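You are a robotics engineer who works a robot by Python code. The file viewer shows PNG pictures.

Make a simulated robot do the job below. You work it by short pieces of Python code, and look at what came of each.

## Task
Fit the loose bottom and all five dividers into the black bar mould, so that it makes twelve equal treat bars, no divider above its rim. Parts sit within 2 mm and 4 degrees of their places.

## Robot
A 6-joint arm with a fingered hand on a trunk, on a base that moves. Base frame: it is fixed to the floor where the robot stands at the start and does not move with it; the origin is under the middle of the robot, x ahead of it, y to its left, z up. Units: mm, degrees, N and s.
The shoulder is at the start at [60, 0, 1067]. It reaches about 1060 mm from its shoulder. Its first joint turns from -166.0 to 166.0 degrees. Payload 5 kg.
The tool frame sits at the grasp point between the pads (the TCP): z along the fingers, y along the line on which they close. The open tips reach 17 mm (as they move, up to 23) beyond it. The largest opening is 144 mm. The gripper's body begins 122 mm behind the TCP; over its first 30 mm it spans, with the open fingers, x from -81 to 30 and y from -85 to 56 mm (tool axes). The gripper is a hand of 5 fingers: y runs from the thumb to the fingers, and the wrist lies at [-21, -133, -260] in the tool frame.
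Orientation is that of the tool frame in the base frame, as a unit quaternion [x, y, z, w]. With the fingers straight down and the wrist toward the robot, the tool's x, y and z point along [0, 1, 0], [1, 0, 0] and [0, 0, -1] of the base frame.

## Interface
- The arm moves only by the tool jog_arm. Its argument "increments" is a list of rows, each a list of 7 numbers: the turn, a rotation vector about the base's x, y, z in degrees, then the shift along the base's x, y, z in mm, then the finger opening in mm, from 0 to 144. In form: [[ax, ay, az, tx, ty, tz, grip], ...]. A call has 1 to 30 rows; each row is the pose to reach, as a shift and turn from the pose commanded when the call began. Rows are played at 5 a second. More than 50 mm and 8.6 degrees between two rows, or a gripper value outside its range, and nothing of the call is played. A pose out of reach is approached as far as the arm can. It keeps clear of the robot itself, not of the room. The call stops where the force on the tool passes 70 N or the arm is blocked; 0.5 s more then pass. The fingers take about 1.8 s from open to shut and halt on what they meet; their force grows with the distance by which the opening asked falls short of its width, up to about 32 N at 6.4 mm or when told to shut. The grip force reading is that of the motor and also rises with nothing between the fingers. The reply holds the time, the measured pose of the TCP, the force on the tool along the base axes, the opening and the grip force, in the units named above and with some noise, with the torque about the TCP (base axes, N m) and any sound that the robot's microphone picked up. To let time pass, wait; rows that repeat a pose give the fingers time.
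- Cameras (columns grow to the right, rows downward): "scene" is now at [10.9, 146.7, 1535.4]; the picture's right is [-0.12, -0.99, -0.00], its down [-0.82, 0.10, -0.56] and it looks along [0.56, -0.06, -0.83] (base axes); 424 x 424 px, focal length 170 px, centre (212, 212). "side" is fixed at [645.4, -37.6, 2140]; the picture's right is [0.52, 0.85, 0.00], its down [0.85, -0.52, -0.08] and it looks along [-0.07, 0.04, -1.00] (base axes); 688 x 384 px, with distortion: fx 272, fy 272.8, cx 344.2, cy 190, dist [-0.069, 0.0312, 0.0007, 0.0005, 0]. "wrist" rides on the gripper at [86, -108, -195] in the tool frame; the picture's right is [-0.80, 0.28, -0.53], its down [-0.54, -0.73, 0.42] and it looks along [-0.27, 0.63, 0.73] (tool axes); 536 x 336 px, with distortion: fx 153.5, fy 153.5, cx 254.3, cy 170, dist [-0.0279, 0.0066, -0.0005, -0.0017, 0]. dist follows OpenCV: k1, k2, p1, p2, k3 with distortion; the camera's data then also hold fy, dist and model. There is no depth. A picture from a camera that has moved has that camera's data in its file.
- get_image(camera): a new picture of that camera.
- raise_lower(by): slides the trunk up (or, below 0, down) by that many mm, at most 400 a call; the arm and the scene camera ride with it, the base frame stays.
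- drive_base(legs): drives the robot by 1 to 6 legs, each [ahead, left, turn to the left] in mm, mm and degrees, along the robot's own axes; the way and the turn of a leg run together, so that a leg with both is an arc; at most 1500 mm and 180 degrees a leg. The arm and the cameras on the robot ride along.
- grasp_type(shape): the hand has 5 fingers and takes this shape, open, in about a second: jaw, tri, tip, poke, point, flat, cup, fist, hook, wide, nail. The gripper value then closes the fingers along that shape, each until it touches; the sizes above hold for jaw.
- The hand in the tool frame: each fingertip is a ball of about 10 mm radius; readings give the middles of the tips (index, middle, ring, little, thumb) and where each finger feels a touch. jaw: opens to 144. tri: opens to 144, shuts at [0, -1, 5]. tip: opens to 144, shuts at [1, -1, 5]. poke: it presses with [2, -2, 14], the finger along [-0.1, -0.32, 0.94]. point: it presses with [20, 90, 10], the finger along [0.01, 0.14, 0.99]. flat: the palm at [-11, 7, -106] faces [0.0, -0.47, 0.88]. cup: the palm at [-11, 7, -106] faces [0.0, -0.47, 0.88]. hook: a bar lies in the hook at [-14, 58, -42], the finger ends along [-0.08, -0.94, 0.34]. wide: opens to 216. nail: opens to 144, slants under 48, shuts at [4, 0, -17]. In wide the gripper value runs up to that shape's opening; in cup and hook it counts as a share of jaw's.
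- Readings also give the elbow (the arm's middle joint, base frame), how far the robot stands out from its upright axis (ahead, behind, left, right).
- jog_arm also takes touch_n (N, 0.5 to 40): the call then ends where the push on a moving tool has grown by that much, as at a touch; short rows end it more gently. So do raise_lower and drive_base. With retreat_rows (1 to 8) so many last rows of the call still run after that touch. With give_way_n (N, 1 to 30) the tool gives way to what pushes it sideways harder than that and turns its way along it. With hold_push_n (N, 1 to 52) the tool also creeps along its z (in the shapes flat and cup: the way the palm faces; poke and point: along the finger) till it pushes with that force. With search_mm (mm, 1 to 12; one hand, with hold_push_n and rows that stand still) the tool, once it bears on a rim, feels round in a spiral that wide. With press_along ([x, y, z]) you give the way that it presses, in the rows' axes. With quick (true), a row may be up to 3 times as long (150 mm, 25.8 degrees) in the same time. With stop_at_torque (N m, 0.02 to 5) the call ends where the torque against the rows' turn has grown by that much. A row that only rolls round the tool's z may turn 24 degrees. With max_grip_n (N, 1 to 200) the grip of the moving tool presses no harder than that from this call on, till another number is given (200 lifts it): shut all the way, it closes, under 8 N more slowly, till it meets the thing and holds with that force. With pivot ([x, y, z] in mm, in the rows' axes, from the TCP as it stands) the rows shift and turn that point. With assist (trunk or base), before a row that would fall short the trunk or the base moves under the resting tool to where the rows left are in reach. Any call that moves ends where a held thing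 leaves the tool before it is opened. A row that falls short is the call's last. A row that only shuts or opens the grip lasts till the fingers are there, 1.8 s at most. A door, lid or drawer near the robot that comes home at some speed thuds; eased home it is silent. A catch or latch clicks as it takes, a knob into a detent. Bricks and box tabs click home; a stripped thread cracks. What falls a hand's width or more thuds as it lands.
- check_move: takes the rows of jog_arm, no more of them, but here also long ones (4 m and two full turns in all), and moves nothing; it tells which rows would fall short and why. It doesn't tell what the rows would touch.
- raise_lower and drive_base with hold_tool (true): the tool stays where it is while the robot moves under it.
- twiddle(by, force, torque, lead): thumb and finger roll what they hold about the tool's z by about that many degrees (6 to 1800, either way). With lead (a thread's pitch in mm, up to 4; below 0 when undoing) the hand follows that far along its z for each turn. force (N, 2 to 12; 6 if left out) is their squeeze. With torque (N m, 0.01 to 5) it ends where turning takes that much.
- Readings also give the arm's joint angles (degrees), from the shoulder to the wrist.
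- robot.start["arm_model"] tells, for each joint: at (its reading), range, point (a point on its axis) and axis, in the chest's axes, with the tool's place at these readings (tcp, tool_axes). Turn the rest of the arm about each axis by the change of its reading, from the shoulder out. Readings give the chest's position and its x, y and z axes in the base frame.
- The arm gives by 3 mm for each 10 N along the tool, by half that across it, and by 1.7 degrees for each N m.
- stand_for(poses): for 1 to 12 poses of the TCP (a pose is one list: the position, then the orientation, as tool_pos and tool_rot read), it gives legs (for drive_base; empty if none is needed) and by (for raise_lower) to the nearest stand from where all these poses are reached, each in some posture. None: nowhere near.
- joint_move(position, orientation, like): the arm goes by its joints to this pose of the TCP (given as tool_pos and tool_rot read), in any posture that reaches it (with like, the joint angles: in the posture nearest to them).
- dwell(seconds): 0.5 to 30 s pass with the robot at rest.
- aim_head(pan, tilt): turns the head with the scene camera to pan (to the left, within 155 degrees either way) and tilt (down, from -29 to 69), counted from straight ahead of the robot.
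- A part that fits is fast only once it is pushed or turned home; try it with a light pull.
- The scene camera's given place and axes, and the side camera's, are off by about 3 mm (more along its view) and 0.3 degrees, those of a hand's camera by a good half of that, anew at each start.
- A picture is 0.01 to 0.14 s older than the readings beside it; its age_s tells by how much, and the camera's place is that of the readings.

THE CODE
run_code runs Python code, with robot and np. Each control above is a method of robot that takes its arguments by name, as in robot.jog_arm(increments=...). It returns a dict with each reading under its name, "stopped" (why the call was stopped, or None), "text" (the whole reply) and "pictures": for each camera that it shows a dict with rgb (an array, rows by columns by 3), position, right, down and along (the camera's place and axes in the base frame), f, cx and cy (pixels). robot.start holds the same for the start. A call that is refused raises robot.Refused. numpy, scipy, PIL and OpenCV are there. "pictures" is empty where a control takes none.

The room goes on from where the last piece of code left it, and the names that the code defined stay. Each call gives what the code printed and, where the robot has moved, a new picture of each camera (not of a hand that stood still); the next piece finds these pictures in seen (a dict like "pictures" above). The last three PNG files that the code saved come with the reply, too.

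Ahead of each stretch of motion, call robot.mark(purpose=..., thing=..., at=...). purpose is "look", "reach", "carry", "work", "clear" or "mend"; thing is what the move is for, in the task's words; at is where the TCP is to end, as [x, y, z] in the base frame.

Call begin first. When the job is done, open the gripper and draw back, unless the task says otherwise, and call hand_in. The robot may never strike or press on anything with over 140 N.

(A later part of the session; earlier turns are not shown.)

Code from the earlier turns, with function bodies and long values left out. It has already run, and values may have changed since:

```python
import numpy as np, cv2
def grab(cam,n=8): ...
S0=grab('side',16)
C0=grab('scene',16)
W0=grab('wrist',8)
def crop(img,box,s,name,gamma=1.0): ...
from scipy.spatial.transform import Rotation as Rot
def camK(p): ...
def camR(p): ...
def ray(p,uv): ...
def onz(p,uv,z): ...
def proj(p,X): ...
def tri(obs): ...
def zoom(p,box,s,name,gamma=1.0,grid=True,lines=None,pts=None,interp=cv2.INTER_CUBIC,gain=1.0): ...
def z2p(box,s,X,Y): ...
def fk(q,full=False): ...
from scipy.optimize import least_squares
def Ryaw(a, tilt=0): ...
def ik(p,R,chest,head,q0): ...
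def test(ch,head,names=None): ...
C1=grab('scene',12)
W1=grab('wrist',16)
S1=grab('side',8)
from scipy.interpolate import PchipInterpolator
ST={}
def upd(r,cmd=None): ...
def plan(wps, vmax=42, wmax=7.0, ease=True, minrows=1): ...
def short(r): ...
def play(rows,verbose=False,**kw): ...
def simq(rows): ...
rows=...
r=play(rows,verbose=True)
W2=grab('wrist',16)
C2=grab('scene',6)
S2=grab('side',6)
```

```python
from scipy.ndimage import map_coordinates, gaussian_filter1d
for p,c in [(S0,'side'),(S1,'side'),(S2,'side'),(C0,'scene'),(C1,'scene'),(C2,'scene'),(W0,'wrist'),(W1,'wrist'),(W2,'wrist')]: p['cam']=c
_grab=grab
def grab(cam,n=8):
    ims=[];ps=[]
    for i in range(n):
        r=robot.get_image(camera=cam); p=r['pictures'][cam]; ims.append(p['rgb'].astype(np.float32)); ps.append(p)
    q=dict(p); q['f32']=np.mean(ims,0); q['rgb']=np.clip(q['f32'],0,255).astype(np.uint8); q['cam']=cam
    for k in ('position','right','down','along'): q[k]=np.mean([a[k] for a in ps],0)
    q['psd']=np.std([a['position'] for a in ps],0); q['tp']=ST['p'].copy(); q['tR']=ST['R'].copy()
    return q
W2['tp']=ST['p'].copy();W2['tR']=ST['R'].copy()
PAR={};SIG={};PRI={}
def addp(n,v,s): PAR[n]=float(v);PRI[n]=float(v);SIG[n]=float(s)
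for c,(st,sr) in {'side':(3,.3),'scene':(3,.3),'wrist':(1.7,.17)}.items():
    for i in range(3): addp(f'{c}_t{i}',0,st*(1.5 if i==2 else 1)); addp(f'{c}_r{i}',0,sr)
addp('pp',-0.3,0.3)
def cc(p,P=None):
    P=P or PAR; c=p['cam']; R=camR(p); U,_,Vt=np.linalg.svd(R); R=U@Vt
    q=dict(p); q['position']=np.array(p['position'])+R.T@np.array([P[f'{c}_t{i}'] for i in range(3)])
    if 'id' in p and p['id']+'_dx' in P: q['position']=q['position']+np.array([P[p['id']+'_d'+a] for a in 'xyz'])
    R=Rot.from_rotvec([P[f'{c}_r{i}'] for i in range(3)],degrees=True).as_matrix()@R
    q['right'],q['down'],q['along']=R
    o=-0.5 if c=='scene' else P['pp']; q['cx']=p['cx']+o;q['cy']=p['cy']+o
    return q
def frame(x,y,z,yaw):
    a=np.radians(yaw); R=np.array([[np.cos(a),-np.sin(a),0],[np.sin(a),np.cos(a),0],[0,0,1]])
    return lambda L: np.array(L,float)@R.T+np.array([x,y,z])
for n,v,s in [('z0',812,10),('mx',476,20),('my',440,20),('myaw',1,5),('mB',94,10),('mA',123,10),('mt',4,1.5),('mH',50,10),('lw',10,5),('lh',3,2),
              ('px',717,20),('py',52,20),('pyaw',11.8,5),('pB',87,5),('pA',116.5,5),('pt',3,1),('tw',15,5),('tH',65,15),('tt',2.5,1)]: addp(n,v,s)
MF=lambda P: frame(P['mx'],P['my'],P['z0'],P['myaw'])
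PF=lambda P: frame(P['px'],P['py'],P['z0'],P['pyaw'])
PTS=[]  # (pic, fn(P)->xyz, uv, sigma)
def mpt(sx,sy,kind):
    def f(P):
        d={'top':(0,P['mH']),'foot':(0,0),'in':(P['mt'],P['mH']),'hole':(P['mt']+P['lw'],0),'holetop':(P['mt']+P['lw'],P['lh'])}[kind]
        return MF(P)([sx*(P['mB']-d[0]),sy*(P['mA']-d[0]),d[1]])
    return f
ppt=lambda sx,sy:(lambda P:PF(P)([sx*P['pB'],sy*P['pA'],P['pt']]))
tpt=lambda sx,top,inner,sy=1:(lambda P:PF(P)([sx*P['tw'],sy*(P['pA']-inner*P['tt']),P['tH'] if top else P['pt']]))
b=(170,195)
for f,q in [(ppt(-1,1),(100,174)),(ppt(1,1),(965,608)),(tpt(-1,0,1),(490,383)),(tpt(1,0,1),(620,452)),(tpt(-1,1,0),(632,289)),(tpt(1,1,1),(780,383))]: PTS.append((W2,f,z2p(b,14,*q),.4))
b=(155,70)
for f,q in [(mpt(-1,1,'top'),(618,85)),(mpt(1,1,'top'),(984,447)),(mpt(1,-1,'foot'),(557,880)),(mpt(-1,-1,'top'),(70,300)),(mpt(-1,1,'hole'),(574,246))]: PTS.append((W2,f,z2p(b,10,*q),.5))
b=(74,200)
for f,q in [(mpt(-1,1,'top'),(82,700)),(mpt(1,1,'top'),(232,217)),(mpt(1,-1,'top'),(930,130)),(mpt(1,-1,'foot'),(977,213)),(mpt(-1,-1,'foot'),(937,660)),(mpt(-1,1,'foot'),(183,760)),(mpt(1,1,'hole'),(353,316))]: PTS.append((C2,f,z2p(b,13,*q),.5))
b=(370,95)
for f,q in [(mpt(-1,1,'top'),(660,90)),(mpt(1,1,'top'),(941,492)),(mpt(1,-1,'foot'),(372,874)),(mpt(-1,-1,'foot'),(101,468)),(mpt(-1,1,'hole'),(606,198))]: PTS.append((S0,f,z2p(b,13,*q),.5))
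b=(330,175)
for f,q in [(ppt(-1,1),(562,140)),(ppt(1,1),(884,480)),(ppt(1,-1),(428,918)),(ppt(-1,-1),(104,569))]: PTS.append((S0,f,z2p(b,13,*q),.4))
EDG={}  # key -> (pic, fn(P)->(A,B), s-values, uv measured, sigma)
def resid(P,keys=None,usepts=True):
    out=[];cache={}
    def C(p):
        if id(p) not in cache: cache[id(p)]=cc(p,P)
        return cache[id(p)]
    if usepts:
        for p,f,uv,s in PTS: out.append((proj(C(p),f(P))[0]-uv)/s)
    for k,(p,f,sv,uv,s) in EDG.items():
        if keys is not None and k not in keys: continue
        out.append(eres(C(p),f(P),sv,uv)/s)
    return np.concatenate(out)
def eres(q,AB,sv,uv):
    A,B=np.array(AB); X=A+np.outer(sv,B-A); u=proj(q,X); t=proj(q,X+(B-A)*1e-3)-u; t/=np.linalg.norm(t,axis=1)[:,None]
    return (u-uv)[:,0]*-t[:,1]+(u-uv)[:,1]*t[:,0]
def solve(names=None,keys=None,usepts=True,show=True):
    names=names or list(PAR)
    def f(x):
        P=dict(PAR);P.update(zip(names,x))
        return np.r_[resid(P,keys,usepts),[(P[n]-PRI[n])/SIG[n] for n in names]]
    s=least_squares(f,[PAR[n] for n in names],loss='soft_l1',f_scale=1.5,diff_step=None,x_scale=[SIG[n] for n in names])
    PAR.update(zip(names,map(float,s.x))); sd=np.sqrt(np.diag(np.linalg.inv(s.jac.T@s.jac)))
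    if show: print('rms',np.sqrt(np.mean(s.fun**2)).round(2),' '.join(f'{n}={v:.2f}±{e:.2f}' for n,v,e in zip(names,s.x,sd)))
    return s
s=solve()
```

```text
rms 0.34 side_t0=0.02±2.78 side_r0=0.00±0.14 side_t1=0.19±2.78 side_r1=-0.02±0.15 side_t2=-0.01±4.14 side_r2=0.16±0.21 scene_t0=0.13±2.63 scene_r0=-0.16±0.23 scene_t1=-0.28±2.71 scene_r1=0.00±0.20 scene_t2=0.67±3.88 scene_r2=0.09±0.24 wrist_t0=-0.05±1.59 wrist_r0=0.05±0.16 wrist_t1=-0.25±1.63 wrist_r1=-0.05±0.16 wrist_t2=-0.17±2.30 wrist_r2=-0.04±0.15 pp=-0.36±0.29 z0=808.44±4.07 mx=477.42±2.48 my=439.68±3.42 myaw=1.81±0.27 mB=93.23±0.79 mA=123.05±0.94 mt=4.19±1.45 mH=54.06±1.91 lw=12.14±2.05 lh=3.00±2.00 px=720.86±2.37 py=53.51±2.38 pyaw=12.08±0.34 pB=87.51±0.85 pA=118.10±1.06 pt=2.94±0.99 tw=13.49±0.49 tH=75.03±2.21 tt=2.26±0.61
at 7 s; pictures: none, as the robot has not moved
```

```python
def chan(p,mode):
    I=p['f32']
    if mode=='L': return I.mean(2)
    if mode=='Y': return (I[...,0]+I[...,1])/2-I[...,2]
    if mode=='B': return I[...,2]
    if mode=='R': return I[...,0]
    if mode=='G': return I[...,1]-I[...,0]
def measure(key,p,f,mode='L',sign=0,s0=.08,s1=.92,win=2.0,sig=.25,step=1.0,skip=(),minc=4,eff=8):
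    q=cc(p);A,B=np.array(f(PAR));n=max(3,int(np.linalg.norm(np.diff(proj(q,[A+(B-A)*s0,A+(B-A)*s1]),axis=0))/step))
    sv=np.linspace(s0,s1,n)
    for a,b_ in skip: sv=sv[(sv<a)|(sv>b_)]
    X=A+np.outer(sv,B-A);u=proj(q,X);t=proj(q,X+(B-A)*1e-3)-u;t/=np.linalg.norm(t,axis=1)[:,None];nr=np.c_[-t[:,1],t[:,0]]
    I=chan(p,mode);d=np.arange(-win-1.5,win+1.501,.1);S=[];U=[];H,W=I.shape
    from scipy.ndimage import spline_filter
    Ic=spline_filter(I,3)
    for i in range(len(sv)):
        if not(4<u[i,0]<W-5 and 4<u[i,1]<H-5): continue
        pp=u[i]+np.outer(d,nr[i]);pr=map_coordinates(Ic,[pp[:,1],pp[:,0]],order=3,prefilter=False)
        g=gaussian_filter1d(pr,4,order=1)*10; g=np.abs(g) if sign==0 else g*sign
        m=np.abs(d)<=win; j=np.argmax(np.where(m,g,-1e9))
        if abs(d[j])>win-.15 or g[j]<minc: continue
        o=d[j]+.1*.5*(g[j-1]-g[j+1])/(g[j-1]-2*g[j]+g[j+1])
        S.append(sv[i]);U.append(u[i]+o*nr[i])
    if len(S)<2: print('  few',key); EDG.pop(key,None); return
    EDG[key]=(p,f,np.array(S),np.array(U),sig*np.sqrt(max(1,len(S)/eff)))
def seg(f,g): return lambda P:(f(P),g(P))
def report(pre=''):
    for k,(p,f,sv,uv,s) in EDG.items():
        if k.startswith(pre):
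            e=eres(cc(p),f(PAR),sv,uv); print(f'{k}:n{len(e)} m{np.median(e):+.2f} s{e.std():.2f}',end=' | ')
    print()
def rect(fn): 
    c=[fn(-1,-1),fn(1,-1),fn(1,1),fn(-1,1)]; return [np.array([f(PAR) for f in c+c[:1]])]
def mouldlines():
    L=rect(lambda a,b:mpt(a,b,'top'))+rect(lambda a,b:mpt(a,b,'in'))+[(rect(lambda a,b:mpt(a,b,'foot'))[0],(0,255,0)),(rect(lambda a,b:mpt(a,b,'hole'))[0],(255,255,0))]
    return L
def platelines():
    L=rect(ppt)
    for sy in(1,-1): L.append(np.array([tpt(*a,sy)(PAR) for a in [(-1,0,1),(-1,1,1),(1,1,1),(1,0,1)]]))
    return L
def medge(side,kind):
    a,b={'N':((-1,-1),(-1,1)),'F':((1,-1),(1,1)),'R':((-1,-1),(1,-1)),'L':((-1,1),(1,1))}[side]
    return seg(mpt(*a,kind),mpt(*b,kind))
def pedge(side):
    a,b={'N':((-1,-1),(-1,1)),'F':((1,-1),(1,1)),'R':((-1,-1),(1,-1)),'L':((-1,1),(1,1))}[side]
    return seg(ppt(*a),ppt(*b))
def meas1():
    for nm,p in [('C0',C0),('C1',C1),('C2',C2)]:
        for sd,kd in [('N','foot'),('F','top'),('L','top'),('R','foot'),('F','hole'),('L','hole')]:
            measure(f'{nm}m{sd}{kd}',p,medge(sd,kd),win=1.3,s0=.25 if (sd,kd)==('L','hole') else .12,s1=.85,sig=.3)
    for sd,kd,s0,s1 in [('R','foot',.1,.92),('L','top',.06,.94),('N','hole',.4,.92),('L','hole',.08,.85),('N','top',.6,.95),('F','top',.1,.9)]:
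        measure(f'W2m{sd}{kd}',W2,medge(sd,kd),win=1.5,s0=s0,s1=s1)
    for sd,kd in [('L','top'),('R','foot'),('N','hole'),('L','hole'),('F','hole')]:
        measure(f'S0m{sd}{kd}',S0,medge(sd,kd),win=1.3,s0=.15,s1=.85,sig=.3)
    for sd in 'NFLR': measure('S0p'+sd,S0,pedge(sd),'B',skip=[(.35,.65)] if sd in 'LR' else (),sig=.3)
    for sd in 'NFL': measure('W2p'+sd,W2,pedge(sd),'B',skip=[(.35,.65)] if sd in 'LR' else (),s0=.05,s1=.95)
    measure('W2tN',W2,seg(tpt(-1,0,0),tpt(-1,1,0)),'B',s0=.2,s1=.85,eff=3);measure('W2tF',W2,seg(tpt(1,0,1),tpt(1,1,1)),'B',s0=.3,s1=.8,eff=3)
    measure('W2tT',W2,seg(tpt(-1,1,1),tpt(1,1,1)),'R',s0=.2,s1=.8,eff=3,win=1)
meas1();solve(show=False);meas1();solve();report()
zoom(cc(W2),(150,70,260,250),6,'a.png',0.7,lines=mouldlines()+platelines())
zoom(cc(C2),(74,200,156,265),13,'b.png',0.6,lines=mouldlines())
```

```text
rms 0.38 side_t0=-0.13±2.73 side_r0=-0.09±0.14 side_t1=0.69±2.77 side_r1=0.01±0.15 side_t2=-3.07±3.43 side_r2=0.22±0.16 scene_t0=1.28±2.43 scene_r0=0.27±0.17 scene_t1=-1.30±2.72 scene_r1=0.10±0.18 scene_t2=0.00±2.80 scene_r2=0.10±0.14 wrist_t0=-0.28±1.58 wrist_r0=0.21±0.15 wrist_t1=-0.56±1.64 wrist_r1=0.16±0.15 wrist_t2=1.32±2.19 wrist_r2=-0.07±0.13 pp=-0.66±0.33 z0=799.54±2.78 mx=475.55±2.22 my=443.91±2.49 myaw=1.60±0.17 mB=92.33±0.35 mA=123.38±0.43 mt=4.16±1.45 mH=55.94±0.66 lw=11.84±1.51 lh=3.00±2.00 px=721.82±1.99 py=54.37±2.13 pyaw=11.93±0.17 pB=88.55±0.43 pA=118.80±0.55 pt=2.74±0.97 tw=12.96±0.32 tH=76.50±1.72 tt=2.62±0.44
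C0mNfoot:n39 m+0.07 s0.11 | C0mFtop:n36 m+0.20 s0.16 | C0mLtop:n25 m-0.10 s0.32 | C0mRfoot:n22 m+0.19 s0.06 | C0mFhole:n30 m-0.19 s0.14 | C0mLhole:n16 m-0.05 s0.19 | C1mNfoot:n41 m+0.03 s0.12 | C1mFtop:n37 m+0.03 s0.20 | C1mLtop:n27 m+0.01 s0.36 | C1mRfoot:n25 m+0.02 s0.16 | C1mFhole:n32 m-0.19 s0.13 | C1mLhole:n18 m-0.08 s0.16 | C2mNfoot:n42 m+0.07 s0.11 | C2mFtop:n39 m-0.00 s0.15 | C2mLtop:n27 m-0.04 s0.34 | C2mRfoot:n25 m-0.02 s0.15 | C2mFhole:n32 m-0.15 s0.14 | C2mLhole:n18 m-0.11 s0.19 | W2mRfoot:n53 m+0.00 s0.06 | W2mLtop:n44 m+0.07 s0.21 | W2mNhole:n22 m-0.13 s0.07 | W2mLhole:n30 m+0.07 s0.09 | W2mNtop:n16 m-0.10 s0.36 | W2mFtop:n24 m+0.16 s0.14 | S0mLtop:n26 m+0.09 s0.32 | S0mRfoot:n25 m-0.12 s0.07 | S0mNhole:n28 m-0.06 s0.09 | S0mLhole:n20 m-0.00 s0.12 | S0mFhole:n28 m-0.05 s0.09 | S0pN:n40 m+0.09 s0.08 | S0pF:n39 m+0.02 s0.19 | S0pL:n20 m+0.07 s0.17 | S0pR:n20 m+0.02 s0.15 | W2pN:n147 m+0.01 s0.16 | W2pF:n102 m+0.10 s0.22 | W2pL:n41 m+0.04 s0.17 | W2tN:n7 m-0.16 s0.07 | W2tF:n6 m+0.02 s0.06 | W2tT:n6 m-0.02 s0.06 |
at 7 s; pictures: a.png, b.png
```

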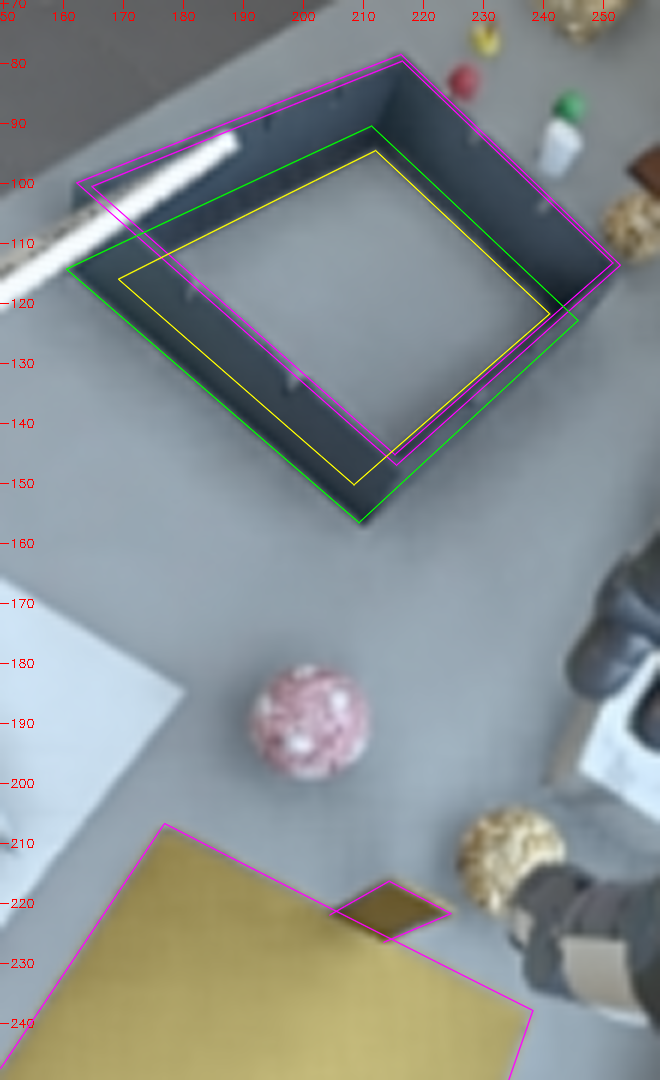

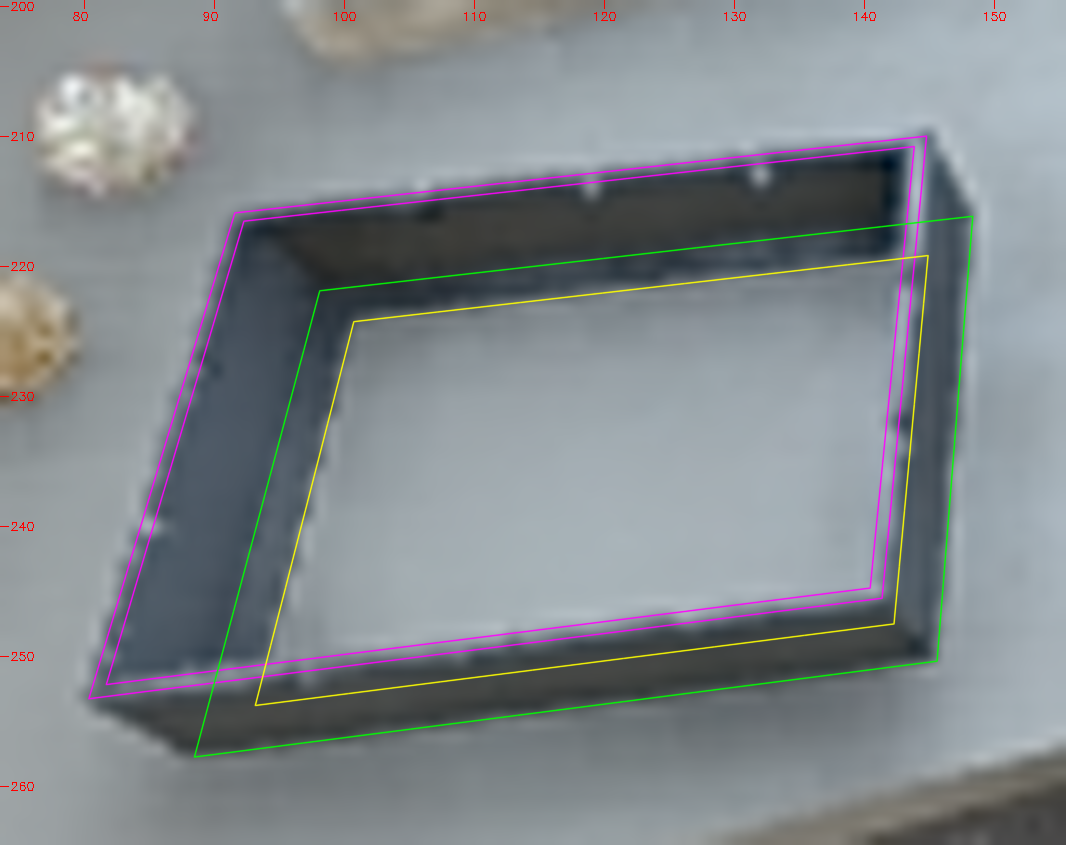

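```python
def play(rows,verbose=False,**kw):
    rows=np.array(rows,float); assert len(rows)<=30,len(rows)
    r=robot.jog_arm(increments=rows.round(3).tolist(),**kw)
    ST['g']=rows[-1,6]; upd(r)
    if verbose: print(r['text'])
    else:
        short(r)
        for l in r['text'].split('\n'):
            if any(w in l.lower() for w in('sound','touch','heard','short','feel','left the')): print('   ',l)
    return r
upd(ST['r'])
tab=PF(PAR)([0,PAR['pA']-PAR['tt']/2,PAR['tH']]);print(tab)
r=play(plan([((tab[0],tab[1],915),Ryaw(90+PAR['pyaw']),30)]),verbose=True)
W3=grab('wrist',16);print(W3['psd'])
zoom(cc(W3),(130,60,330,300),5,'a.png',0.7,lines=mouldlines()+platelines())
```

```text
[697.52860954 169.32578251 876.04927792]
clock: 9.2
tool_pos: [695.6, 169.1, 916.1]
tool_rot: [-0.103, 0.995, 0.001, -0.001]
ft_force: [-0.8, 0.3, 0.5]
torque: [0.0, 0.0, -0.02]
finger_gap: 28.9
gripper_force: 0.0
shape: tri
fingertips: [[11.7, 24.6, 5.8], [-12.1, 24.8, 4.5], [-34.8, -10.2, -79.6], [-52.2, -10.8, -87.7], [-0.4, -24.6, 3.6]]
joint angles: [-12.1, 38.4, 0.0, 77.2, 16.4, 82.5, -129.5]
elbow: [363.9, -40.1, 1319.5]
joints allow a turn about the tool's z of: [60.0, -40.0]
trunk travel left (down, up): [-476.0, 114.0]
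robot x, y, heading: [59.9, -92.4, 0.2]
stands out: [749.0, 319.0, 344.0, 319.0]
chest position: [61.7, -94.1, 1066.3]
chest axes: [[1.0, 0.0031, -0.0014], [-0.0031, 1.0, -0.0009], [0.0014, 0.0009, 1.0]]
head pan, tilt: [-6.6, 55.8]
[1.13686838e-13 7.10542736e-15 2.27373675e-13]
at 9 s; pictures: scene, wrist, side, a.png
```

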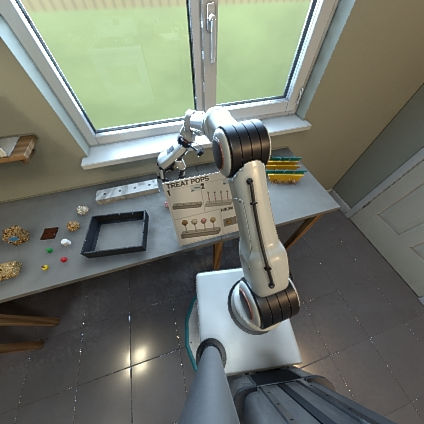

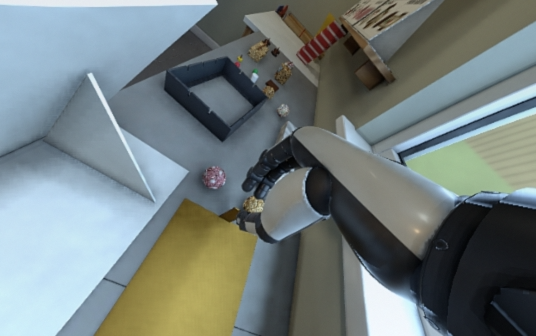

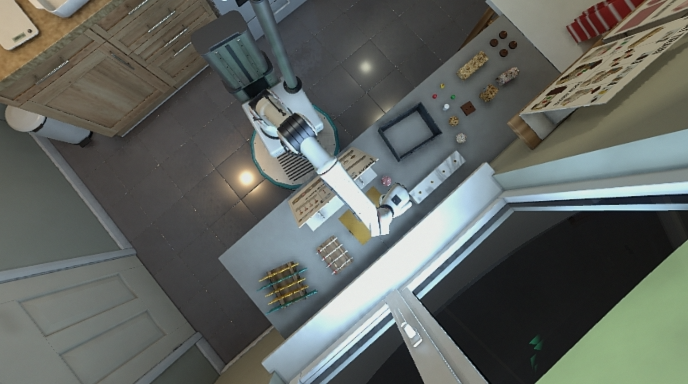

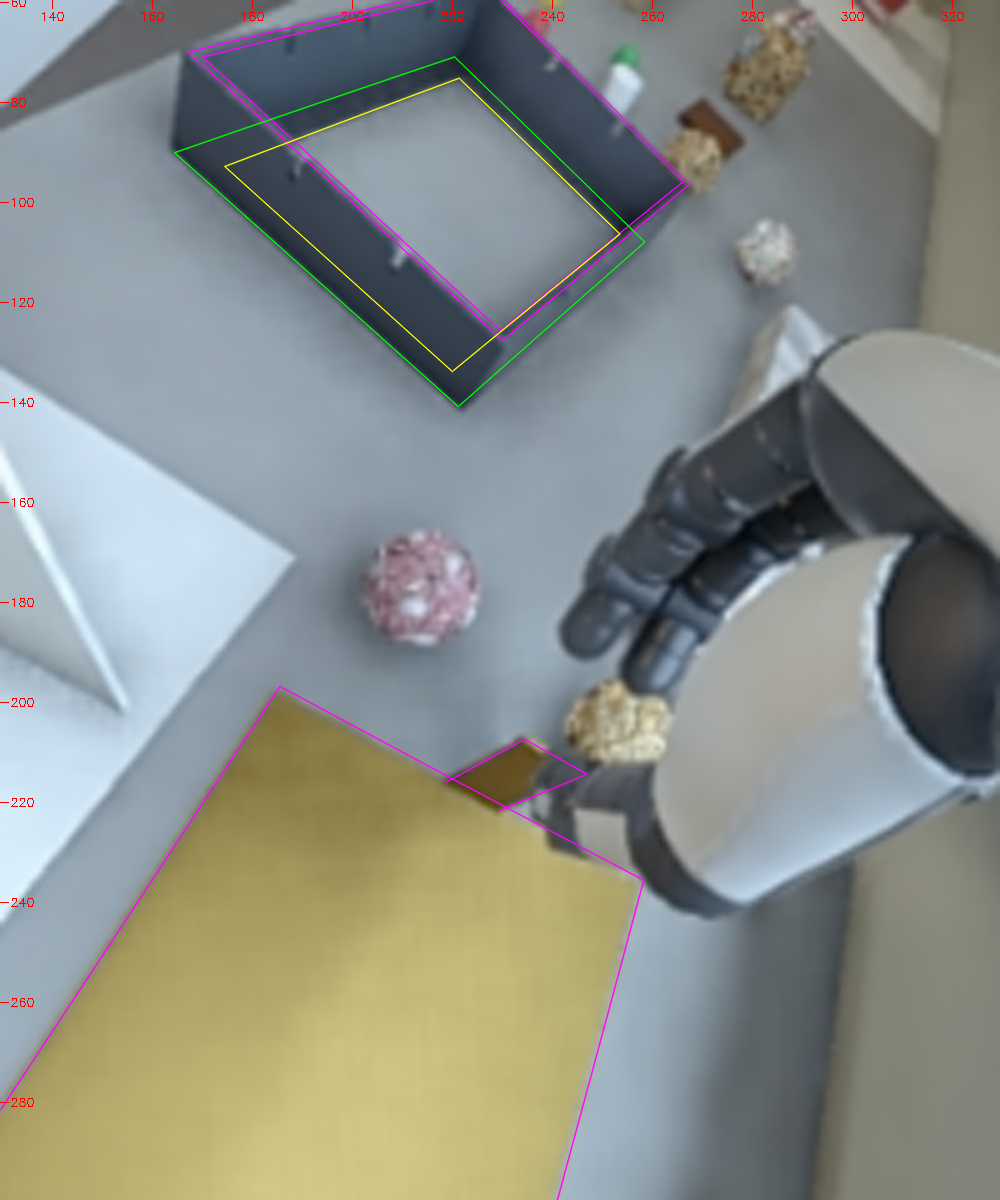

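```python
GAM=[1.0]
def chan(p,mode):
    I=255*(p['f32']/255.)**GAM[0]
    if mode=='L': return I.mean(2)
    if mode=='Y': return (I[...,0]+I[...,1])/2-I[...,2]
    if mode=='B': return I[...,2]
    if mode=='R': return I[...,0]
    if mode=='G': return I[...,1]-I[...,0]
def meas2():
    for sd,kd,s0,s1 in [('R','foot',.06,.94),('L','top',.06,.8),('N','hole',.4,.92),('L','hole',.08,.85),('N','top',.15,.95),('F','top',.1,.9)]:
        measure(f'W3m{sd}{kd}',W3,medge(sd,kd),win=1.5,s0=s0,s1=s1)
    measure('W3mvNR',W3,seg(mpt(-1,-1,'foot'),mpt(-1,-1,'top')),s0=.15,s1=.85,eff=4)
    for sd in 'NFL': measure('W3p'+sd,W3,pedge(sd),'B',skip=[(.35,1)] if sd in 'LR' else (),s0=.05,s1=.95)
    measure('W3tN',W3,seg(tpt(-1,0,0),tpt(-1,1,0)),'B',s0=.2,s1=.85,eff=3)
    measure('W3tF',W3,seg(tpt(1,0,1),tpt(1,1,1)),'B',s0=.2,s1=.35,eff=2)
for g in (1.0,2.2):
    GAM[0]=g
    for i in range(2): meas1();meas2();s=solve(show=(i==1))
    print('cost',s.cost)
report('W')
for p in (W2,W3):
    print(p['tR'].T@(p['position']-p['tp']), (camR(p)@p['tR']).round(4).tolist())
```

```text
rms 0.42 side_t0=0.22±2.76 side_r0=-0.06±0.13 side_t1=0.62±2.76 side_r1=0.16±0.15 side_t2=-4.32±3.26 side_r2=0.58±0.17 scene_t0=1.68±2.49 scene_r0=0.50±0.17 scene_t1=1.49±2.71 scene_r1=-0.11±0.18 scene_t2=-2.36±2.77 scene_r2=0.11±0.14 wrist_t0=0.31±1.59 wrist_r0=0.17±0.12 wrist_t1=0.09±1.59 wrist_r1=0.77±0.14 wrist_t2=1.76±2.30 wrist_r2=-0.06±0.12 pp=-0.47±0.26 z0=796.68±2.20 mx=469.80±1.95 my=441.47±2.31 myaw=1.35±0.16 mB=92.51±0.24 mA=123.39±0.33 mt=4.19±1.45 mH=55.79±0.38 lw=12.25±1.48 lh=3.00±2.00 px=719.75±1.69 py=52.20±2.09 pyaw=12.29±0.17 pB=88.91±0.28 pA=119.02±0.49 pt=2.64±0.88 tw=12.56±0.27 tH=80.16±1.67 tt=3.06±0.44
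cost 153.02849996753565
rms 0.41 side_t0=0.06±2.76 side_r0=-0.05±0.13 side_t1=1.05±2.81 side_r1=0.15±0.15 side_t2=-4.38±3.26 side_r2=0.61±0.17 scene_t0=1.14±2.44 scene_r0=0.54±0.17 scene_t1=1.02±2.64 scene_r1=-0.18±0.18 scene_t2=-2.76±2.79 scene_r2=0.11±0.14 wrist_t0=0.14±1.58 wrist_r0=0.20±0.12 wrist_t1=0.01±1.59 wrist_r1=0.73±0.14 wrist_t2=1.70±2.29 wrist_r2=-0.02±0.12 pp=-0.49±0.26 z0=795.61±2.19 mx=470.04±1.95 my=441.63±2.30 myaw=1.39±0.16 mB=93.01±0.24 mA=123.89±0.32 mt=4.27±1.46 mH=56.99±0.38 lw=13.20±1.49 lh=3.00±2.00 px=720.52±1.69 py=52.11±2.08 pyaw=12.31±0.17 pB=89.78±0.28 pA=120.05±0.50 pt=2.49±0.91 tw=13.17±0.27 tH=80.40±1.68 tt=3.61±0.45
cost 141.28406218485134
W2mRfoot:n52 m+0.04 s0.07 | W2mLtop:n42 m+0.08 s0.24 | W2mNhole:n22 m-0.04 s0.10 | W2mLhole:n30 m-0.01 s0.10 | W2mNtop:n16 m+0.00 s0.21 | W2mFtop:n14 m-0.02 s0.17 | W2pN:n147 m-0.03 s0.17 | W2pF:n101 m+0.11 s0.19 | W2pL:n42 m+0.23 s0.19 | W2tN:n7 m-0.00 s0.10 | W2tF:n6 m-0.09 s0.14 | W2tT:n7 m+0.05 s0.10 | W3mRfoot:n67 m+0.09 s0.05 | W3mLtop:n42 m-0.01 s0.20 | W3mNhole:n23 m-0.14 s0.10 | W3mLhole:n34 m-0.04 s0.09 | W3mNtop:n47 m+0.04 s0.26 | W3mFtop:n37 m+0.03 s0.63 | W3mvNR:n14 m+0.14 s0.09 | W3pN:n181 m+0.08 s0.12 | W3pF:n112 m+0.00 s0.22 | W3pL:n25 m-0.12 s0.16 | W3tN:n12 m-0.27 s0.13 | W3tF:n3 m-0.28 s0.05 | 
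[  86.9424387  -107.15132118 -194.18910042] [[-0.7973, 0.2819, -0.5337], [-0.541, -0.726, 0.4247], [-0.2678, 0.6274, 0.7313]]
[  88.64838323 -108.0850619  -195.27993636] [[-0.7967, 0.2839, -0.5336], [-0.5423, -0.7256, 0.4236], [-0.2669, 0.6268, 0.7321]]
at 9 s; pictures: none, as the robot has not moved
```

```python
for i in range(3):
    g=robot.get_image(camera='wrist'); print(g['text']); print(g['pictures']['wrist']['position'])
print(seen['wrist']['position'],seen['wrist']['along'],W3['position'],W3['along'])
print({k:(v['position'],v['along']) for k,v in ST['r']['pictures'].items()})
for p in (W0,W1): print(p['position'],camR(p).tolist())
```

```text
taken
[ 631.4   44.8 1111.3]
taken
[ 631.4   44.8 1111.3]
taken
[ 631.4   44.8 1111.3]
[ 631.4   44.8 1111.3] [ 0.1312  0.6695 -0.7312] [ 631.4   44.8 1111.3] [ 0.1312  0.6695 -0.7312]
{}
[ 224.8 -291.  1233.2] [[0.2834, -0.7969, 0.5335], [-0.7258, -0.5419, -0.4239], [0.6269, -0.2671, -0.7319]]
[ 284.7 -384.3 1233.6] [[0.2855, -0.7964, 0.5333], [-0.7246, -0.5435, -0.4237], [0.6272, -0.2654, -0.7323]]
at 9 s; pictures: none, as the robot has not moved
```

```python
r=robot.dwell(seconds=0.5); print(r['text']); upd(r)
W3b=grab('wrist',8); print(W3b['position'],camR(W3b).tolist()); print(ST['R'].T@(W3b['position']-ST['p']))
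print(np.abs(W3b['f32']-W3['f32']).mean())
T=fk(np.array(r['joint angles']));Rc=np.array(r['chest axes']).T;print(Rc@T[:3,3]+r['chest position'])
for p,tp,q in [(W0,[333.9,-377.0,1037.4],[0.707,0.707,0,0.001]),(W1,[395.1,-470,1037.8],[.707,.707,0,0])]:
    R=Rot.from_quat(q).as_matrix();print(R.T@(p['position']-tp),(camR(p)@R).round(4).tolist())
```

```text
clock: 9.8
tool_pos: [695.7, 169.1, 915.8]
tool_rot: [-0.103, 0.995, 0.0, -0.002]
ft_force: [0.4, -0.8, -0.7]
mean force: [0.39, -0.09, -0.01]
torque: [-0.01, -0.02, -0.01]
finger_gap: 28.9
gripper_force: 0.1
shape: tri
fingertips: [[11.7, 24.6, 5.8], [-12.1, 24.8, 4.5], [-34.8, -10.2, -79.6], [-52.2, -10.8, -87.7], [-0.4, -24.6, 3.6]]
joint angles: [-12.1, 38.4, 0.0, 77.2, 16.3, 82.5, -129.4]
elbow: [365.5, -42.5, 1320.4]
trunk travel left (down, up): [-476.0, 114.0]
robot x, y, heading: [59.9, -92.4, 0.2]
stands out: [750.0, 319.0, 344.0, 319.0]
chest position: [61.8, -94.0, 1066.3]
chest axes: [[1.0, 0.0031, -0.0015], [-0.0031, 1.0, -0.001], [0.0015, 0.001, 1.0]]
head pan, tilt: [-6.6, 55.8]
[ 631.6   44.9 1111.2] [[0.7233999999999999, 0.44039999999999996, 0.5318], [0.6780999999999999, -0.5986000000000001, -0.42660000000000003], [0.13050000000000003, 0.6692, -0.7316000000000001]]
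[  88.95851966 -108.35575123 -195.09234468]
0.73863083
[695.65972552 168.32731592 916.01128924]
[  85.72286028 -108.82286028 -196.07556274] [[-0.7977, 0.2842, -0.532], [-0.5413, -0.7264, 0.4236], [-0.2661, 0.6259, 0.7332]]
[  85.7 -110.4 -195.8] [[-0.7964, 0.2855, -0.5333], [-0.5435, -0.7246, 0.4237], [-0.2654, 0.6272, 0.7323]]
at 10 s; pictures: scene, wrist, side
```

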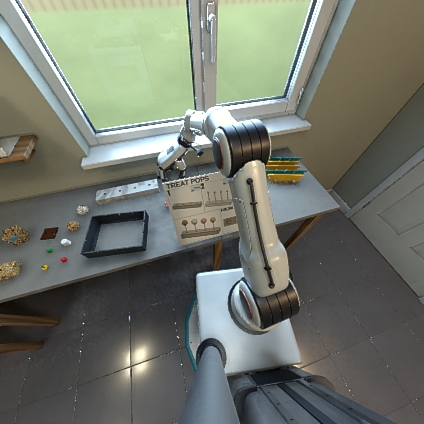

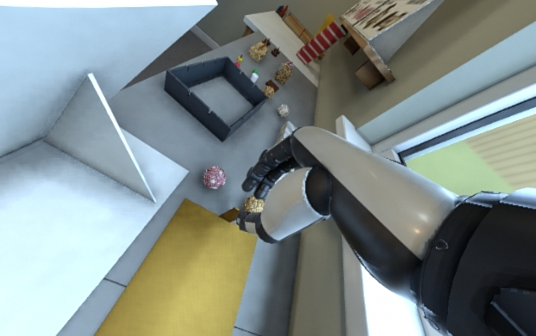

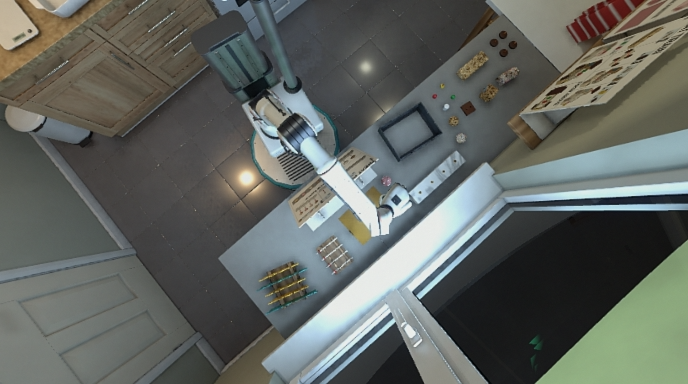

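```python
def cc(p,P=None):
    P=P or PAR; c=p['cam']; R=camR(p); U,_,Vt=np.linalg.svd(R); R=U@Vt
    q=dict(p); q['position']=np.array(p['position'])+R.T@np.array([P[f'{c}_t{i}'] for i in range(3)])
    rv=np.array([P[f'{c}_r{i}'] for i in range(3)])
    if 'id' in p:
        q['position']=q['position']+np.array([P[p['id']+'_d'+a] for a in 'xyz']); rv=rv+np.array([P[p['id']+'_a'+a] for a in 'xyz'])
    R=Rot.from_rotvec(rv,degrees=True).as_matrix()@R
    q['right'],q['down'],q['along']=R
    o=-0.5 if c=='scene' else P['pp']; q['cx']=p['cx']+o;q['cy']=p['cy']+o
    return q
def reg(p,name,sd=.7,sa=.05):
    p['id']=name
    for a in 'xyz': addp(name+'_d'+a,0,sd); addp(name+'_a'+a,0,sa)
reg(W2,'W2');reg(W3,'W3')
SIG['pp']=.15;PRI['pp']=-.4
GAM[0]=1.6
for i in range(2): meas1();meas2();s=solve(show=(i==1))
print(s.cost);report('W')
MR=np.array([[-0.7970,0.2839,-0.5331],[-0.5420,-0.7257,0.4239],[-0.2665,0.6268,0.7322]]);U,_,Vt=np.linalg.svd(MR);MR=U@Vt
Mt=np.array([86,-108,-195.])
def toolpose(p,P=None):
    # tool pose implied by the camera's reported pose (+ its per-picture correction)
    P=P or PAR; R=camR(p);U,_,Vt=np.linalg.svd(R);R=U@Vt; pos=np.array(p['position'],float)
    if 'id' in p:
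        pos=pos+np.array([P[p['id']+'_d'+a] for a in 'xyz']); R=Rot.from_rotvec([P[p['id']+'_a'+a] for a in 'xyz'],degrees=True).as_matrix()@R
    Rt=R.T@MR; return pos-Rt@Mt,Rt
tp,tR=toolpose(W3); tab=PF(PAR)([0,PAR['pA']-PAR['tt']/2,PAR['tH']]);print(tp,tab,tR.T@(tab-tp))
ft=np.array(r['fingertips'])
def ball(q,c,rad=10):
    v=c-q['position'];v/=np.linalg.norm(v);a=np.cross(v,[0,0,1.]);a/=np.linalg.norm(a);b_=np.cross(v,a);t=np.linspace(0,2*np.pi,25)
    return (c+rad*(np.outer(np.cos(t),a)+np.outer(np.sin(t),b_)),(0,255,255))
q=cc(W3)
zoom(q,(205,160,285,245),12,'a.png',0.7,lines=platelines()+[ball(q,tp+tR@ft[i]) for i in(0,1,4)])
```

```text
rms 0.39 side_t0=-0.02±2.73 side_r0=-0.10±0.13 side_t1=1.11±2.83 side_r1=0.08±0.14 side_t2=-3.43±3.45 side_r2=0.45±0.17 scene_t0=1.32±2.43 scene_r0=0.50±0.17 scene_t1=-0.44±2.65 scene_r1=-0.03±0.17 scene_t2=-1.74±2.76 scene_r2=0.06±0.14 wrist_t0=-0.12±1.58 wrist_r0=0.11±0.11 wrist_t1=-0.36±1.61 wrist_r1=0.43±0.15 wrist_t2=1.66±2.28 wrist_r2=-0.06±0.12 pp=-0.46±0.15 z0=798.36±2.59 mx=471.49±2.08 my=442.59±2.49 myaw=1.39±0.16 mB=92.44±0.31 mA=123.60±0.40 mt=4.22±1.46 mH=56.60±0.39 lw=12.55±1.48 lh=3.00±2.00 px=720.14±1.84 py=53.43±2.13 pyaw=12.15±0.17 pB=88.99±0.38 pA=119.35±0.54 pt=2.35±0.98 tw=12.94±0.27 tH=78.18±1.75 tt=3.34±0.44 W2_dx=-0.24±0.56 W2_ax=0.03±0.05 W2_dy=-0.41±0.60 W2_ay=0.01±0.05 W2_dz=0.15±0.56 W2_az=0.00±0.04 W3_dx=0.20±0.55 W3_ax=-0.02±0.04 W3_dy=0.55±0.61 W3_ay=0.01±0.05 W3_dz=-0.22±0.57 W3_az=-0.01±0.04
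134.59712751767017
W2mRfoot:n52 m-0.02 s0.06 | W2mLtop:n44 m+0.04 s0.22 | W2mNhole:n22 m-0.02 s0.10 | W2mLhole:n30 m+0.02 s0.10 | W2mNtop:n16 m+0.01 s0.31 | W2mFtop:n15 m+0.04 s0.17 | W2pN:n147 m+0.03 s0.17 | W2pF:n102 m+0.10 s0.20 | W2pL:n42 m+0.11 s0.18 | W2tN:n7 m-0.05 s0.10 | W2tF:n6 m-0.07 s0.10 | W2tT:n6 m+0.02 s0.08 | W3mRfoot:n67 m+0.09 s0.05 | W3mLtop:n42 m+0.00 s0.19 | W3mNhole:n23 m-0.15 s0.12 | W3mLhole:n34 m+0.07 s0.08 | W3mNtop:n47 m+0.02 s0.30 | W3mFtop:n38 m+0.04 s0.57 | W3mvNR:n14 m+0.12 s0.07 | W3pN:n182 m+0.03 s0.13 | W3pF:n112 m+0.03 s0.22 | W3pL:n25 m-0.03 s0.17 | W3tN:n12 m-0.21 s0.12 | W3tF:n3 m-0.14 s0.07 | 
[693.23678111 169.0956755  916.207534  ] [695.36531124 168.47470932 876.54444989] [-2.01633114 -1.14070248 39.65740394]
at 10 s; pictures: a.png
```

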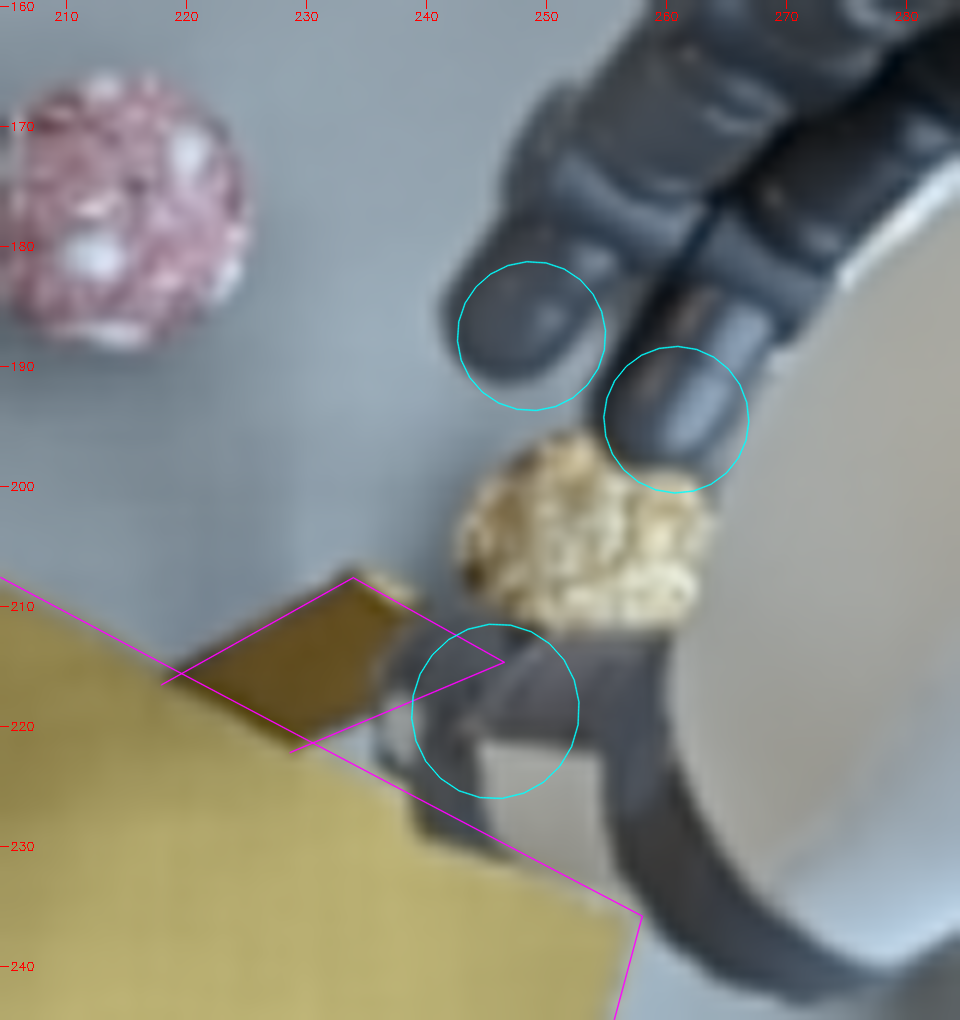

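```python
for n,s_ in [('bdx',4),('bdy',4),('bda',.4)]: addp(n,0,s_)
_cc=cc
def cc(p,P=None):
    P=P or PAR; q=_cc(p,P)
    if p['cam']=='side' or p is C0 or p is W0:
        Rz=Rot.from_euler('z',P['bda'],degrees=True).as_matrix(); o=np.array([60,-92,0.])
        q['position']=Rz@(q['position']-o)+o+[P['bdx'],P['bdy'],0]
        for k in('right','down','along'): q[k]=Rz@q[k]
    return q
reg(W1,'W1')
for n,s_ in [('fy',1.5),('fz',1.5)]: addp(n,0,s_)
def fpt(p,c):
    def f(P):
        tp,tR=toolpose(p,P); return tp+tR@(np.array(c)+[0,P['fy'],P['fz']])
    return f
PTS.append((W3,fpt(W3,[11.7,24.6,5.8]),z2p((205,160),12,494,320),.35))
PTS.append((W3,fpt(W3,[-12.1,24.8,4.5]),z2p((205,160),12,652,412),.35))
PTS.append((W1,fpt(W1,[12.8,81.3,5.2]),z2p((205,80),10,520,820),.35))
PTS.append((W1,fpt(W1,[-13.2,81.5,6.4]),z2p((205,80),10,621,893),.35))
for i in range(2): meas1();meas2();s=solve(show=(i==1))
print(s.cost);report()
tp,tR=toolpose(W3); tab=PF(PAR)([0,PAR['pA']-PAR['tt']/2,PAR['tH']]);print(tp,tab,tR.T@(tab-tp))
q=cc(W3)
zoom(q,(205,160,285,245),12,'a.png',0.7,lines=platelines()+[ball(q,tp+tR@ft[i]) for i in(0,1,4)])
q=cc(W1);tp1,tR1=toolpose(W1)
zoom(q,(200,135,310,285),7,'b.png',0.7,lines=[ball(q,tp1+tR1@np.array(c)) for c in([12.8,81.3,5.2],[-13.2,81.5,6.4],[0.3,-82.6,3.2])])
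```

```text
rms 0.4 side_t0=0.36±2.75 side_r0=-0.07±0.13 side_t1=0.96±2.80 side_r1=0.05±0.14 side_t2=-1.17±3.78 side_r2=0.25±0.22 scene_t0=0.02±2.28 scene_r0=0.44±0.19 scene_t1=-1.78±2.78 scene_r1=-0.04±0.17 scene_t2=2.39±2.96 scene_r2=-0.25±0.19 wrist_t0=2.91±1.11 wrist_r0=0.19±0.12 wrist_t1=0.99±1.11 wrist_r1=0.37±0.16 wrist_t2=1.69±2.16 wrist_r2=-0.13±0.14 pp=-0.49±0.16 z0=800.64±2.86 mx=476.17±1.28 my=441.91±2.79 myaw=1.21±0.19 mB=92.07±0.41 mA=123.14±0.56 mt=4.21±1.45 mH=56.37±0.43 lw=12.47±1.48 lh=3.00±2.00 px=723.13±1.17 py=53.63±1.88 pyaw=12.03±0.19 pB=88.70±0.46 pA=118.98±0.60 pt=2.34±0.98 tw=12.92±0.27 tH=77.88±1.75 tt=3.28±0.44 W2_dx=-0.35±0.57 W2_ax=0.03±0.05 W2_dy=-0.46±0.60 W2_ay=0.01±0.05 W2_dz=0.05±0.56 W2_az=-0.00±0.04 W3_dx=0.16±0.55 W3_ax=-0.02±0.04 W3_dy=0.48±0.61 W3_ay=0.01±0.05 W3_dz=-0.04±0.58 W3_az=-0.01±0.04 bdx=2.38±1.85 bdy=-0.78±1.49 bda=0.09±0.19 W1_dx=0.00±0.70 W1_ax=-0.00±0.05 W1_dy=0.00±0.70 W1_ay=-0.00±0.05 W1_dz=-0.00±0.70 W1_az=0.00±0.05 fy=0.01±1.27 fz=0.04±1.36
139.2291588125607
C0mNfoot:n39 m+0.05 s0.13 | C0mFtop:n37 m+0.14 s0.15 | C0mLtop:n24 m-0.14 s0.20 | C0mRfoot:n22 m+0.19 s0.08 | C0mFhole:n30 m-0.24 s0.15 | C0mLhole:n16 m-0.04 s0.19 | C1mNfoot:n41 m+0.09 s0.13 | C1mFtop:n39 m+0.01 s0.18 | C1mLtop:n27 m-0.03 s0.34 | C1mRfoot:n25 m+0.03 s0.17 | C1mFhole:n32 m-0.14 s0.15 | C1mLhole:n17 m-0.01 s0.16 | C2mNfoot:n42 m+0.13 s0.12 | C2mFtop:n39 m-0.01 s0.14 | C2mLtop:n27 m-0.04 s0.26 | C2mRfoot:n25 m+0.00 s0.17 | C2mFhole:n32 m-0.15 s0.15 | C2mLhole:n17 m+0.00 s0.18 | W2mRfoot:n52 m-0.02 s0.06 | W2mLtop:n44 m+0.05 s0.22 | W2mNhole:n22 m-0.03 s0.11 | W2mLhole:n30 m+0.02 s0.10 | W2mNtop:n16 m+0.02 s0.31 | W2mFtop:n15 m+0.04 s0.18 | S0mLtop:n26 m+0.13 s0.28 | S0mRfoot:n25 m-0.18 s0.11 | S0mNhole:n28 m-0.04 s0.11 | S0mLhole:n20 m-0.01 s0.14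 | S0mFhole:n28 m-0.15 s0.12 | S0pN:n40 m+0.17 s0.07 | S0pF:n40 m+0.00 s0.34 | S0pL:n20 m+0.14 s0.16 | S0pR:n20 m-0.01 s0.14 | W2pN:n147 m+0.04 s0.17 | W2pF:n102 m+0.09 s0.20 | W2pL:n42 m+0.11 s0.18 | W2tN:n7 m-0.05 s0.10 | W2tF:n6 m-0.07 s0.10 | W2tT:n7 m+0.03 s0.09 | W3mRfoot:n67 m+0.10 s0.05 | W3mLtop:n42 m+0.01 s0.20 | W3mNhole:n23 m-0.16 s0.13 | W3mLhole:n34 m+0.05 s0.08 | W3mNtop:n47 m+0.03 s0.30 | W3mFtop:n38 m+0.06 s0.56 | W3mvNR:n14 m+0.12 s0.07 | W3pN:n183 m+0.03 s0.13 | W3pF:n113 m+0.04 s0.23 | W3pL:n25 m-0.03 s0.17 | W3tN:n12 m-0.21 s0.12 | W3tF:n3 m-0.14 s0.07 | 
[693.17991765 169.03759408 916.39524282] [698.67746768 168.39489501 878.52461048] [-5.30956265 -1.85093491 37.85767421]
at 10 s; pictures: a.png, b.png
```

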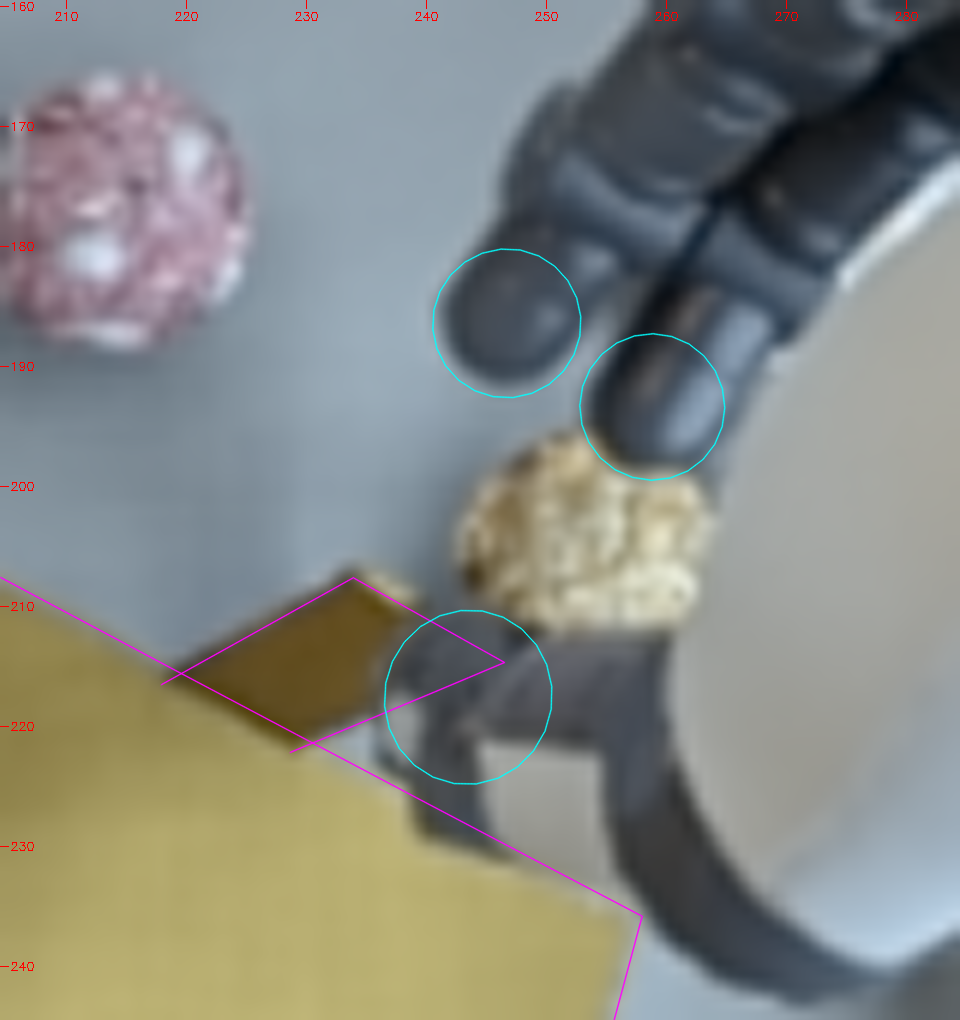

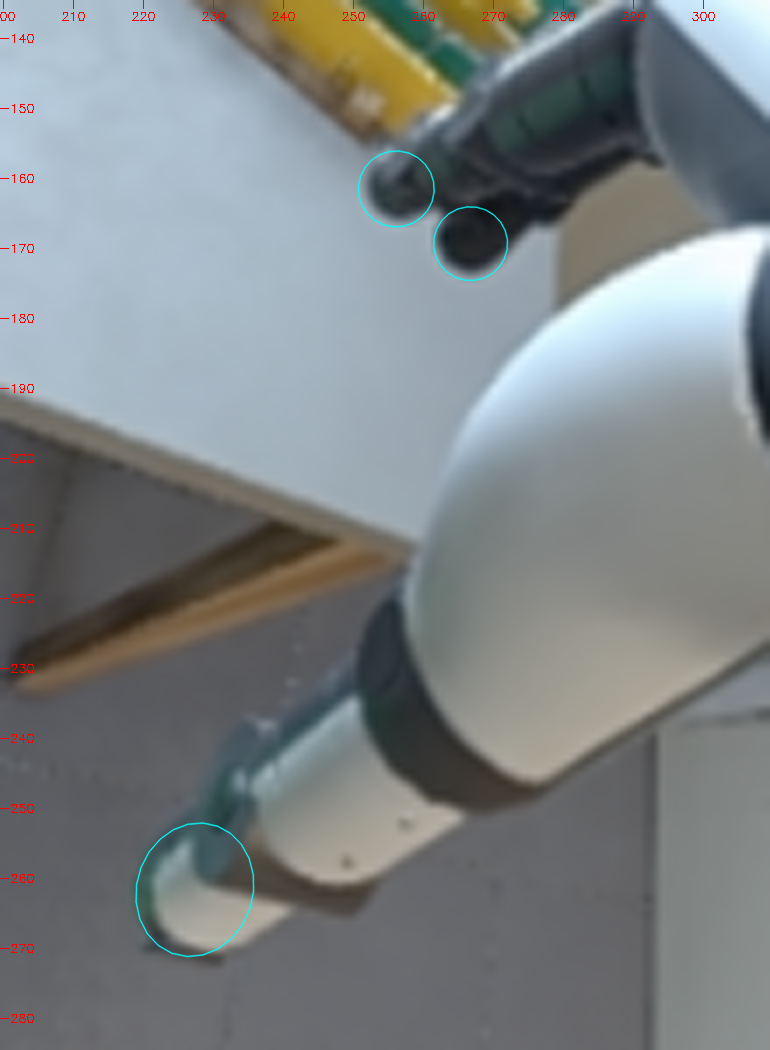

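```python
d=tR@np.array([-5.0,-1.0,45.0]); print(d)
upd(ST['r'])
r=play(plan([(ST['p']+[d[0],d[1],-18],None,30),(ST['p']+d,None,30)],vmax=16),verbose=True)
W4=grab('wrist',16);reg(W4,'W4');tp,tR=toolpose(W4);print(tp,tR.T@(tab-tp))
q=cc(W4);ft=np.array(r['fingertips'])
zoom(q,(205,160,285,245),12,'a.png',0.7,lines=platelines()+[ball(q,tp+tR@ft[i]) for i in(0,1,4)])
zoom(q,(130,30,330,336),3.5,'b.png',0.7,lines=mouldlines()+platelines())
```

```text
[  5.00518844   0.14172457 -45.01030996]
clock: 11.2
tool_pos: [703.7, 168.8, 893.3]
tool_rot: [-0.1, 0.995, -0.014, 0.002]
ft_force: [-0.9, -3.9, 46.5]
torque: [-1.36, 0.1, -0.04]
finger_gap: 31.6
gripper_force: 0.1
shape: tri
fingertips: [[11.7, 24.6, 5.8], [-12.1, 24.8, 4.5], [-34.8, -10.2, -79.6], [-52.2, -10.8, -87.7], [2.5, -24.3, 3.4]]
touch: [-, -, -, -, [6.3, -28.6, 16.1]]
joint angles: [-12.7, 41.1, 0.0, 75.7, 15.9, 79.9, -128.0]
elbow: [373.1, -38.1, 1309.5]
joints allow a turn about the tool's z of: [60.0, -40.0]
trunk travel left (down, up): [-476.0, 114.0]
robot x, y, heading: [59.9, -92.4, 0.2]
stands out: [753.0, 319.0, 345.0, 319.0]
chest position: [59.0, -95.4, 1066.1]
chest axes: [[1.0, 0.0031, 0.0009], [-0.0031, 1.0, 0.0001], [-0.0009, -0.0001, 1.0]]
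head pan, tilt: [-6.6, 55.8]
[701.51164195 167.27385425 893.72891953] [ 2.58024708  2.1320842  15.14122953]
at 11 s; pictures: scene, wrist, side, a.png, b.png
```

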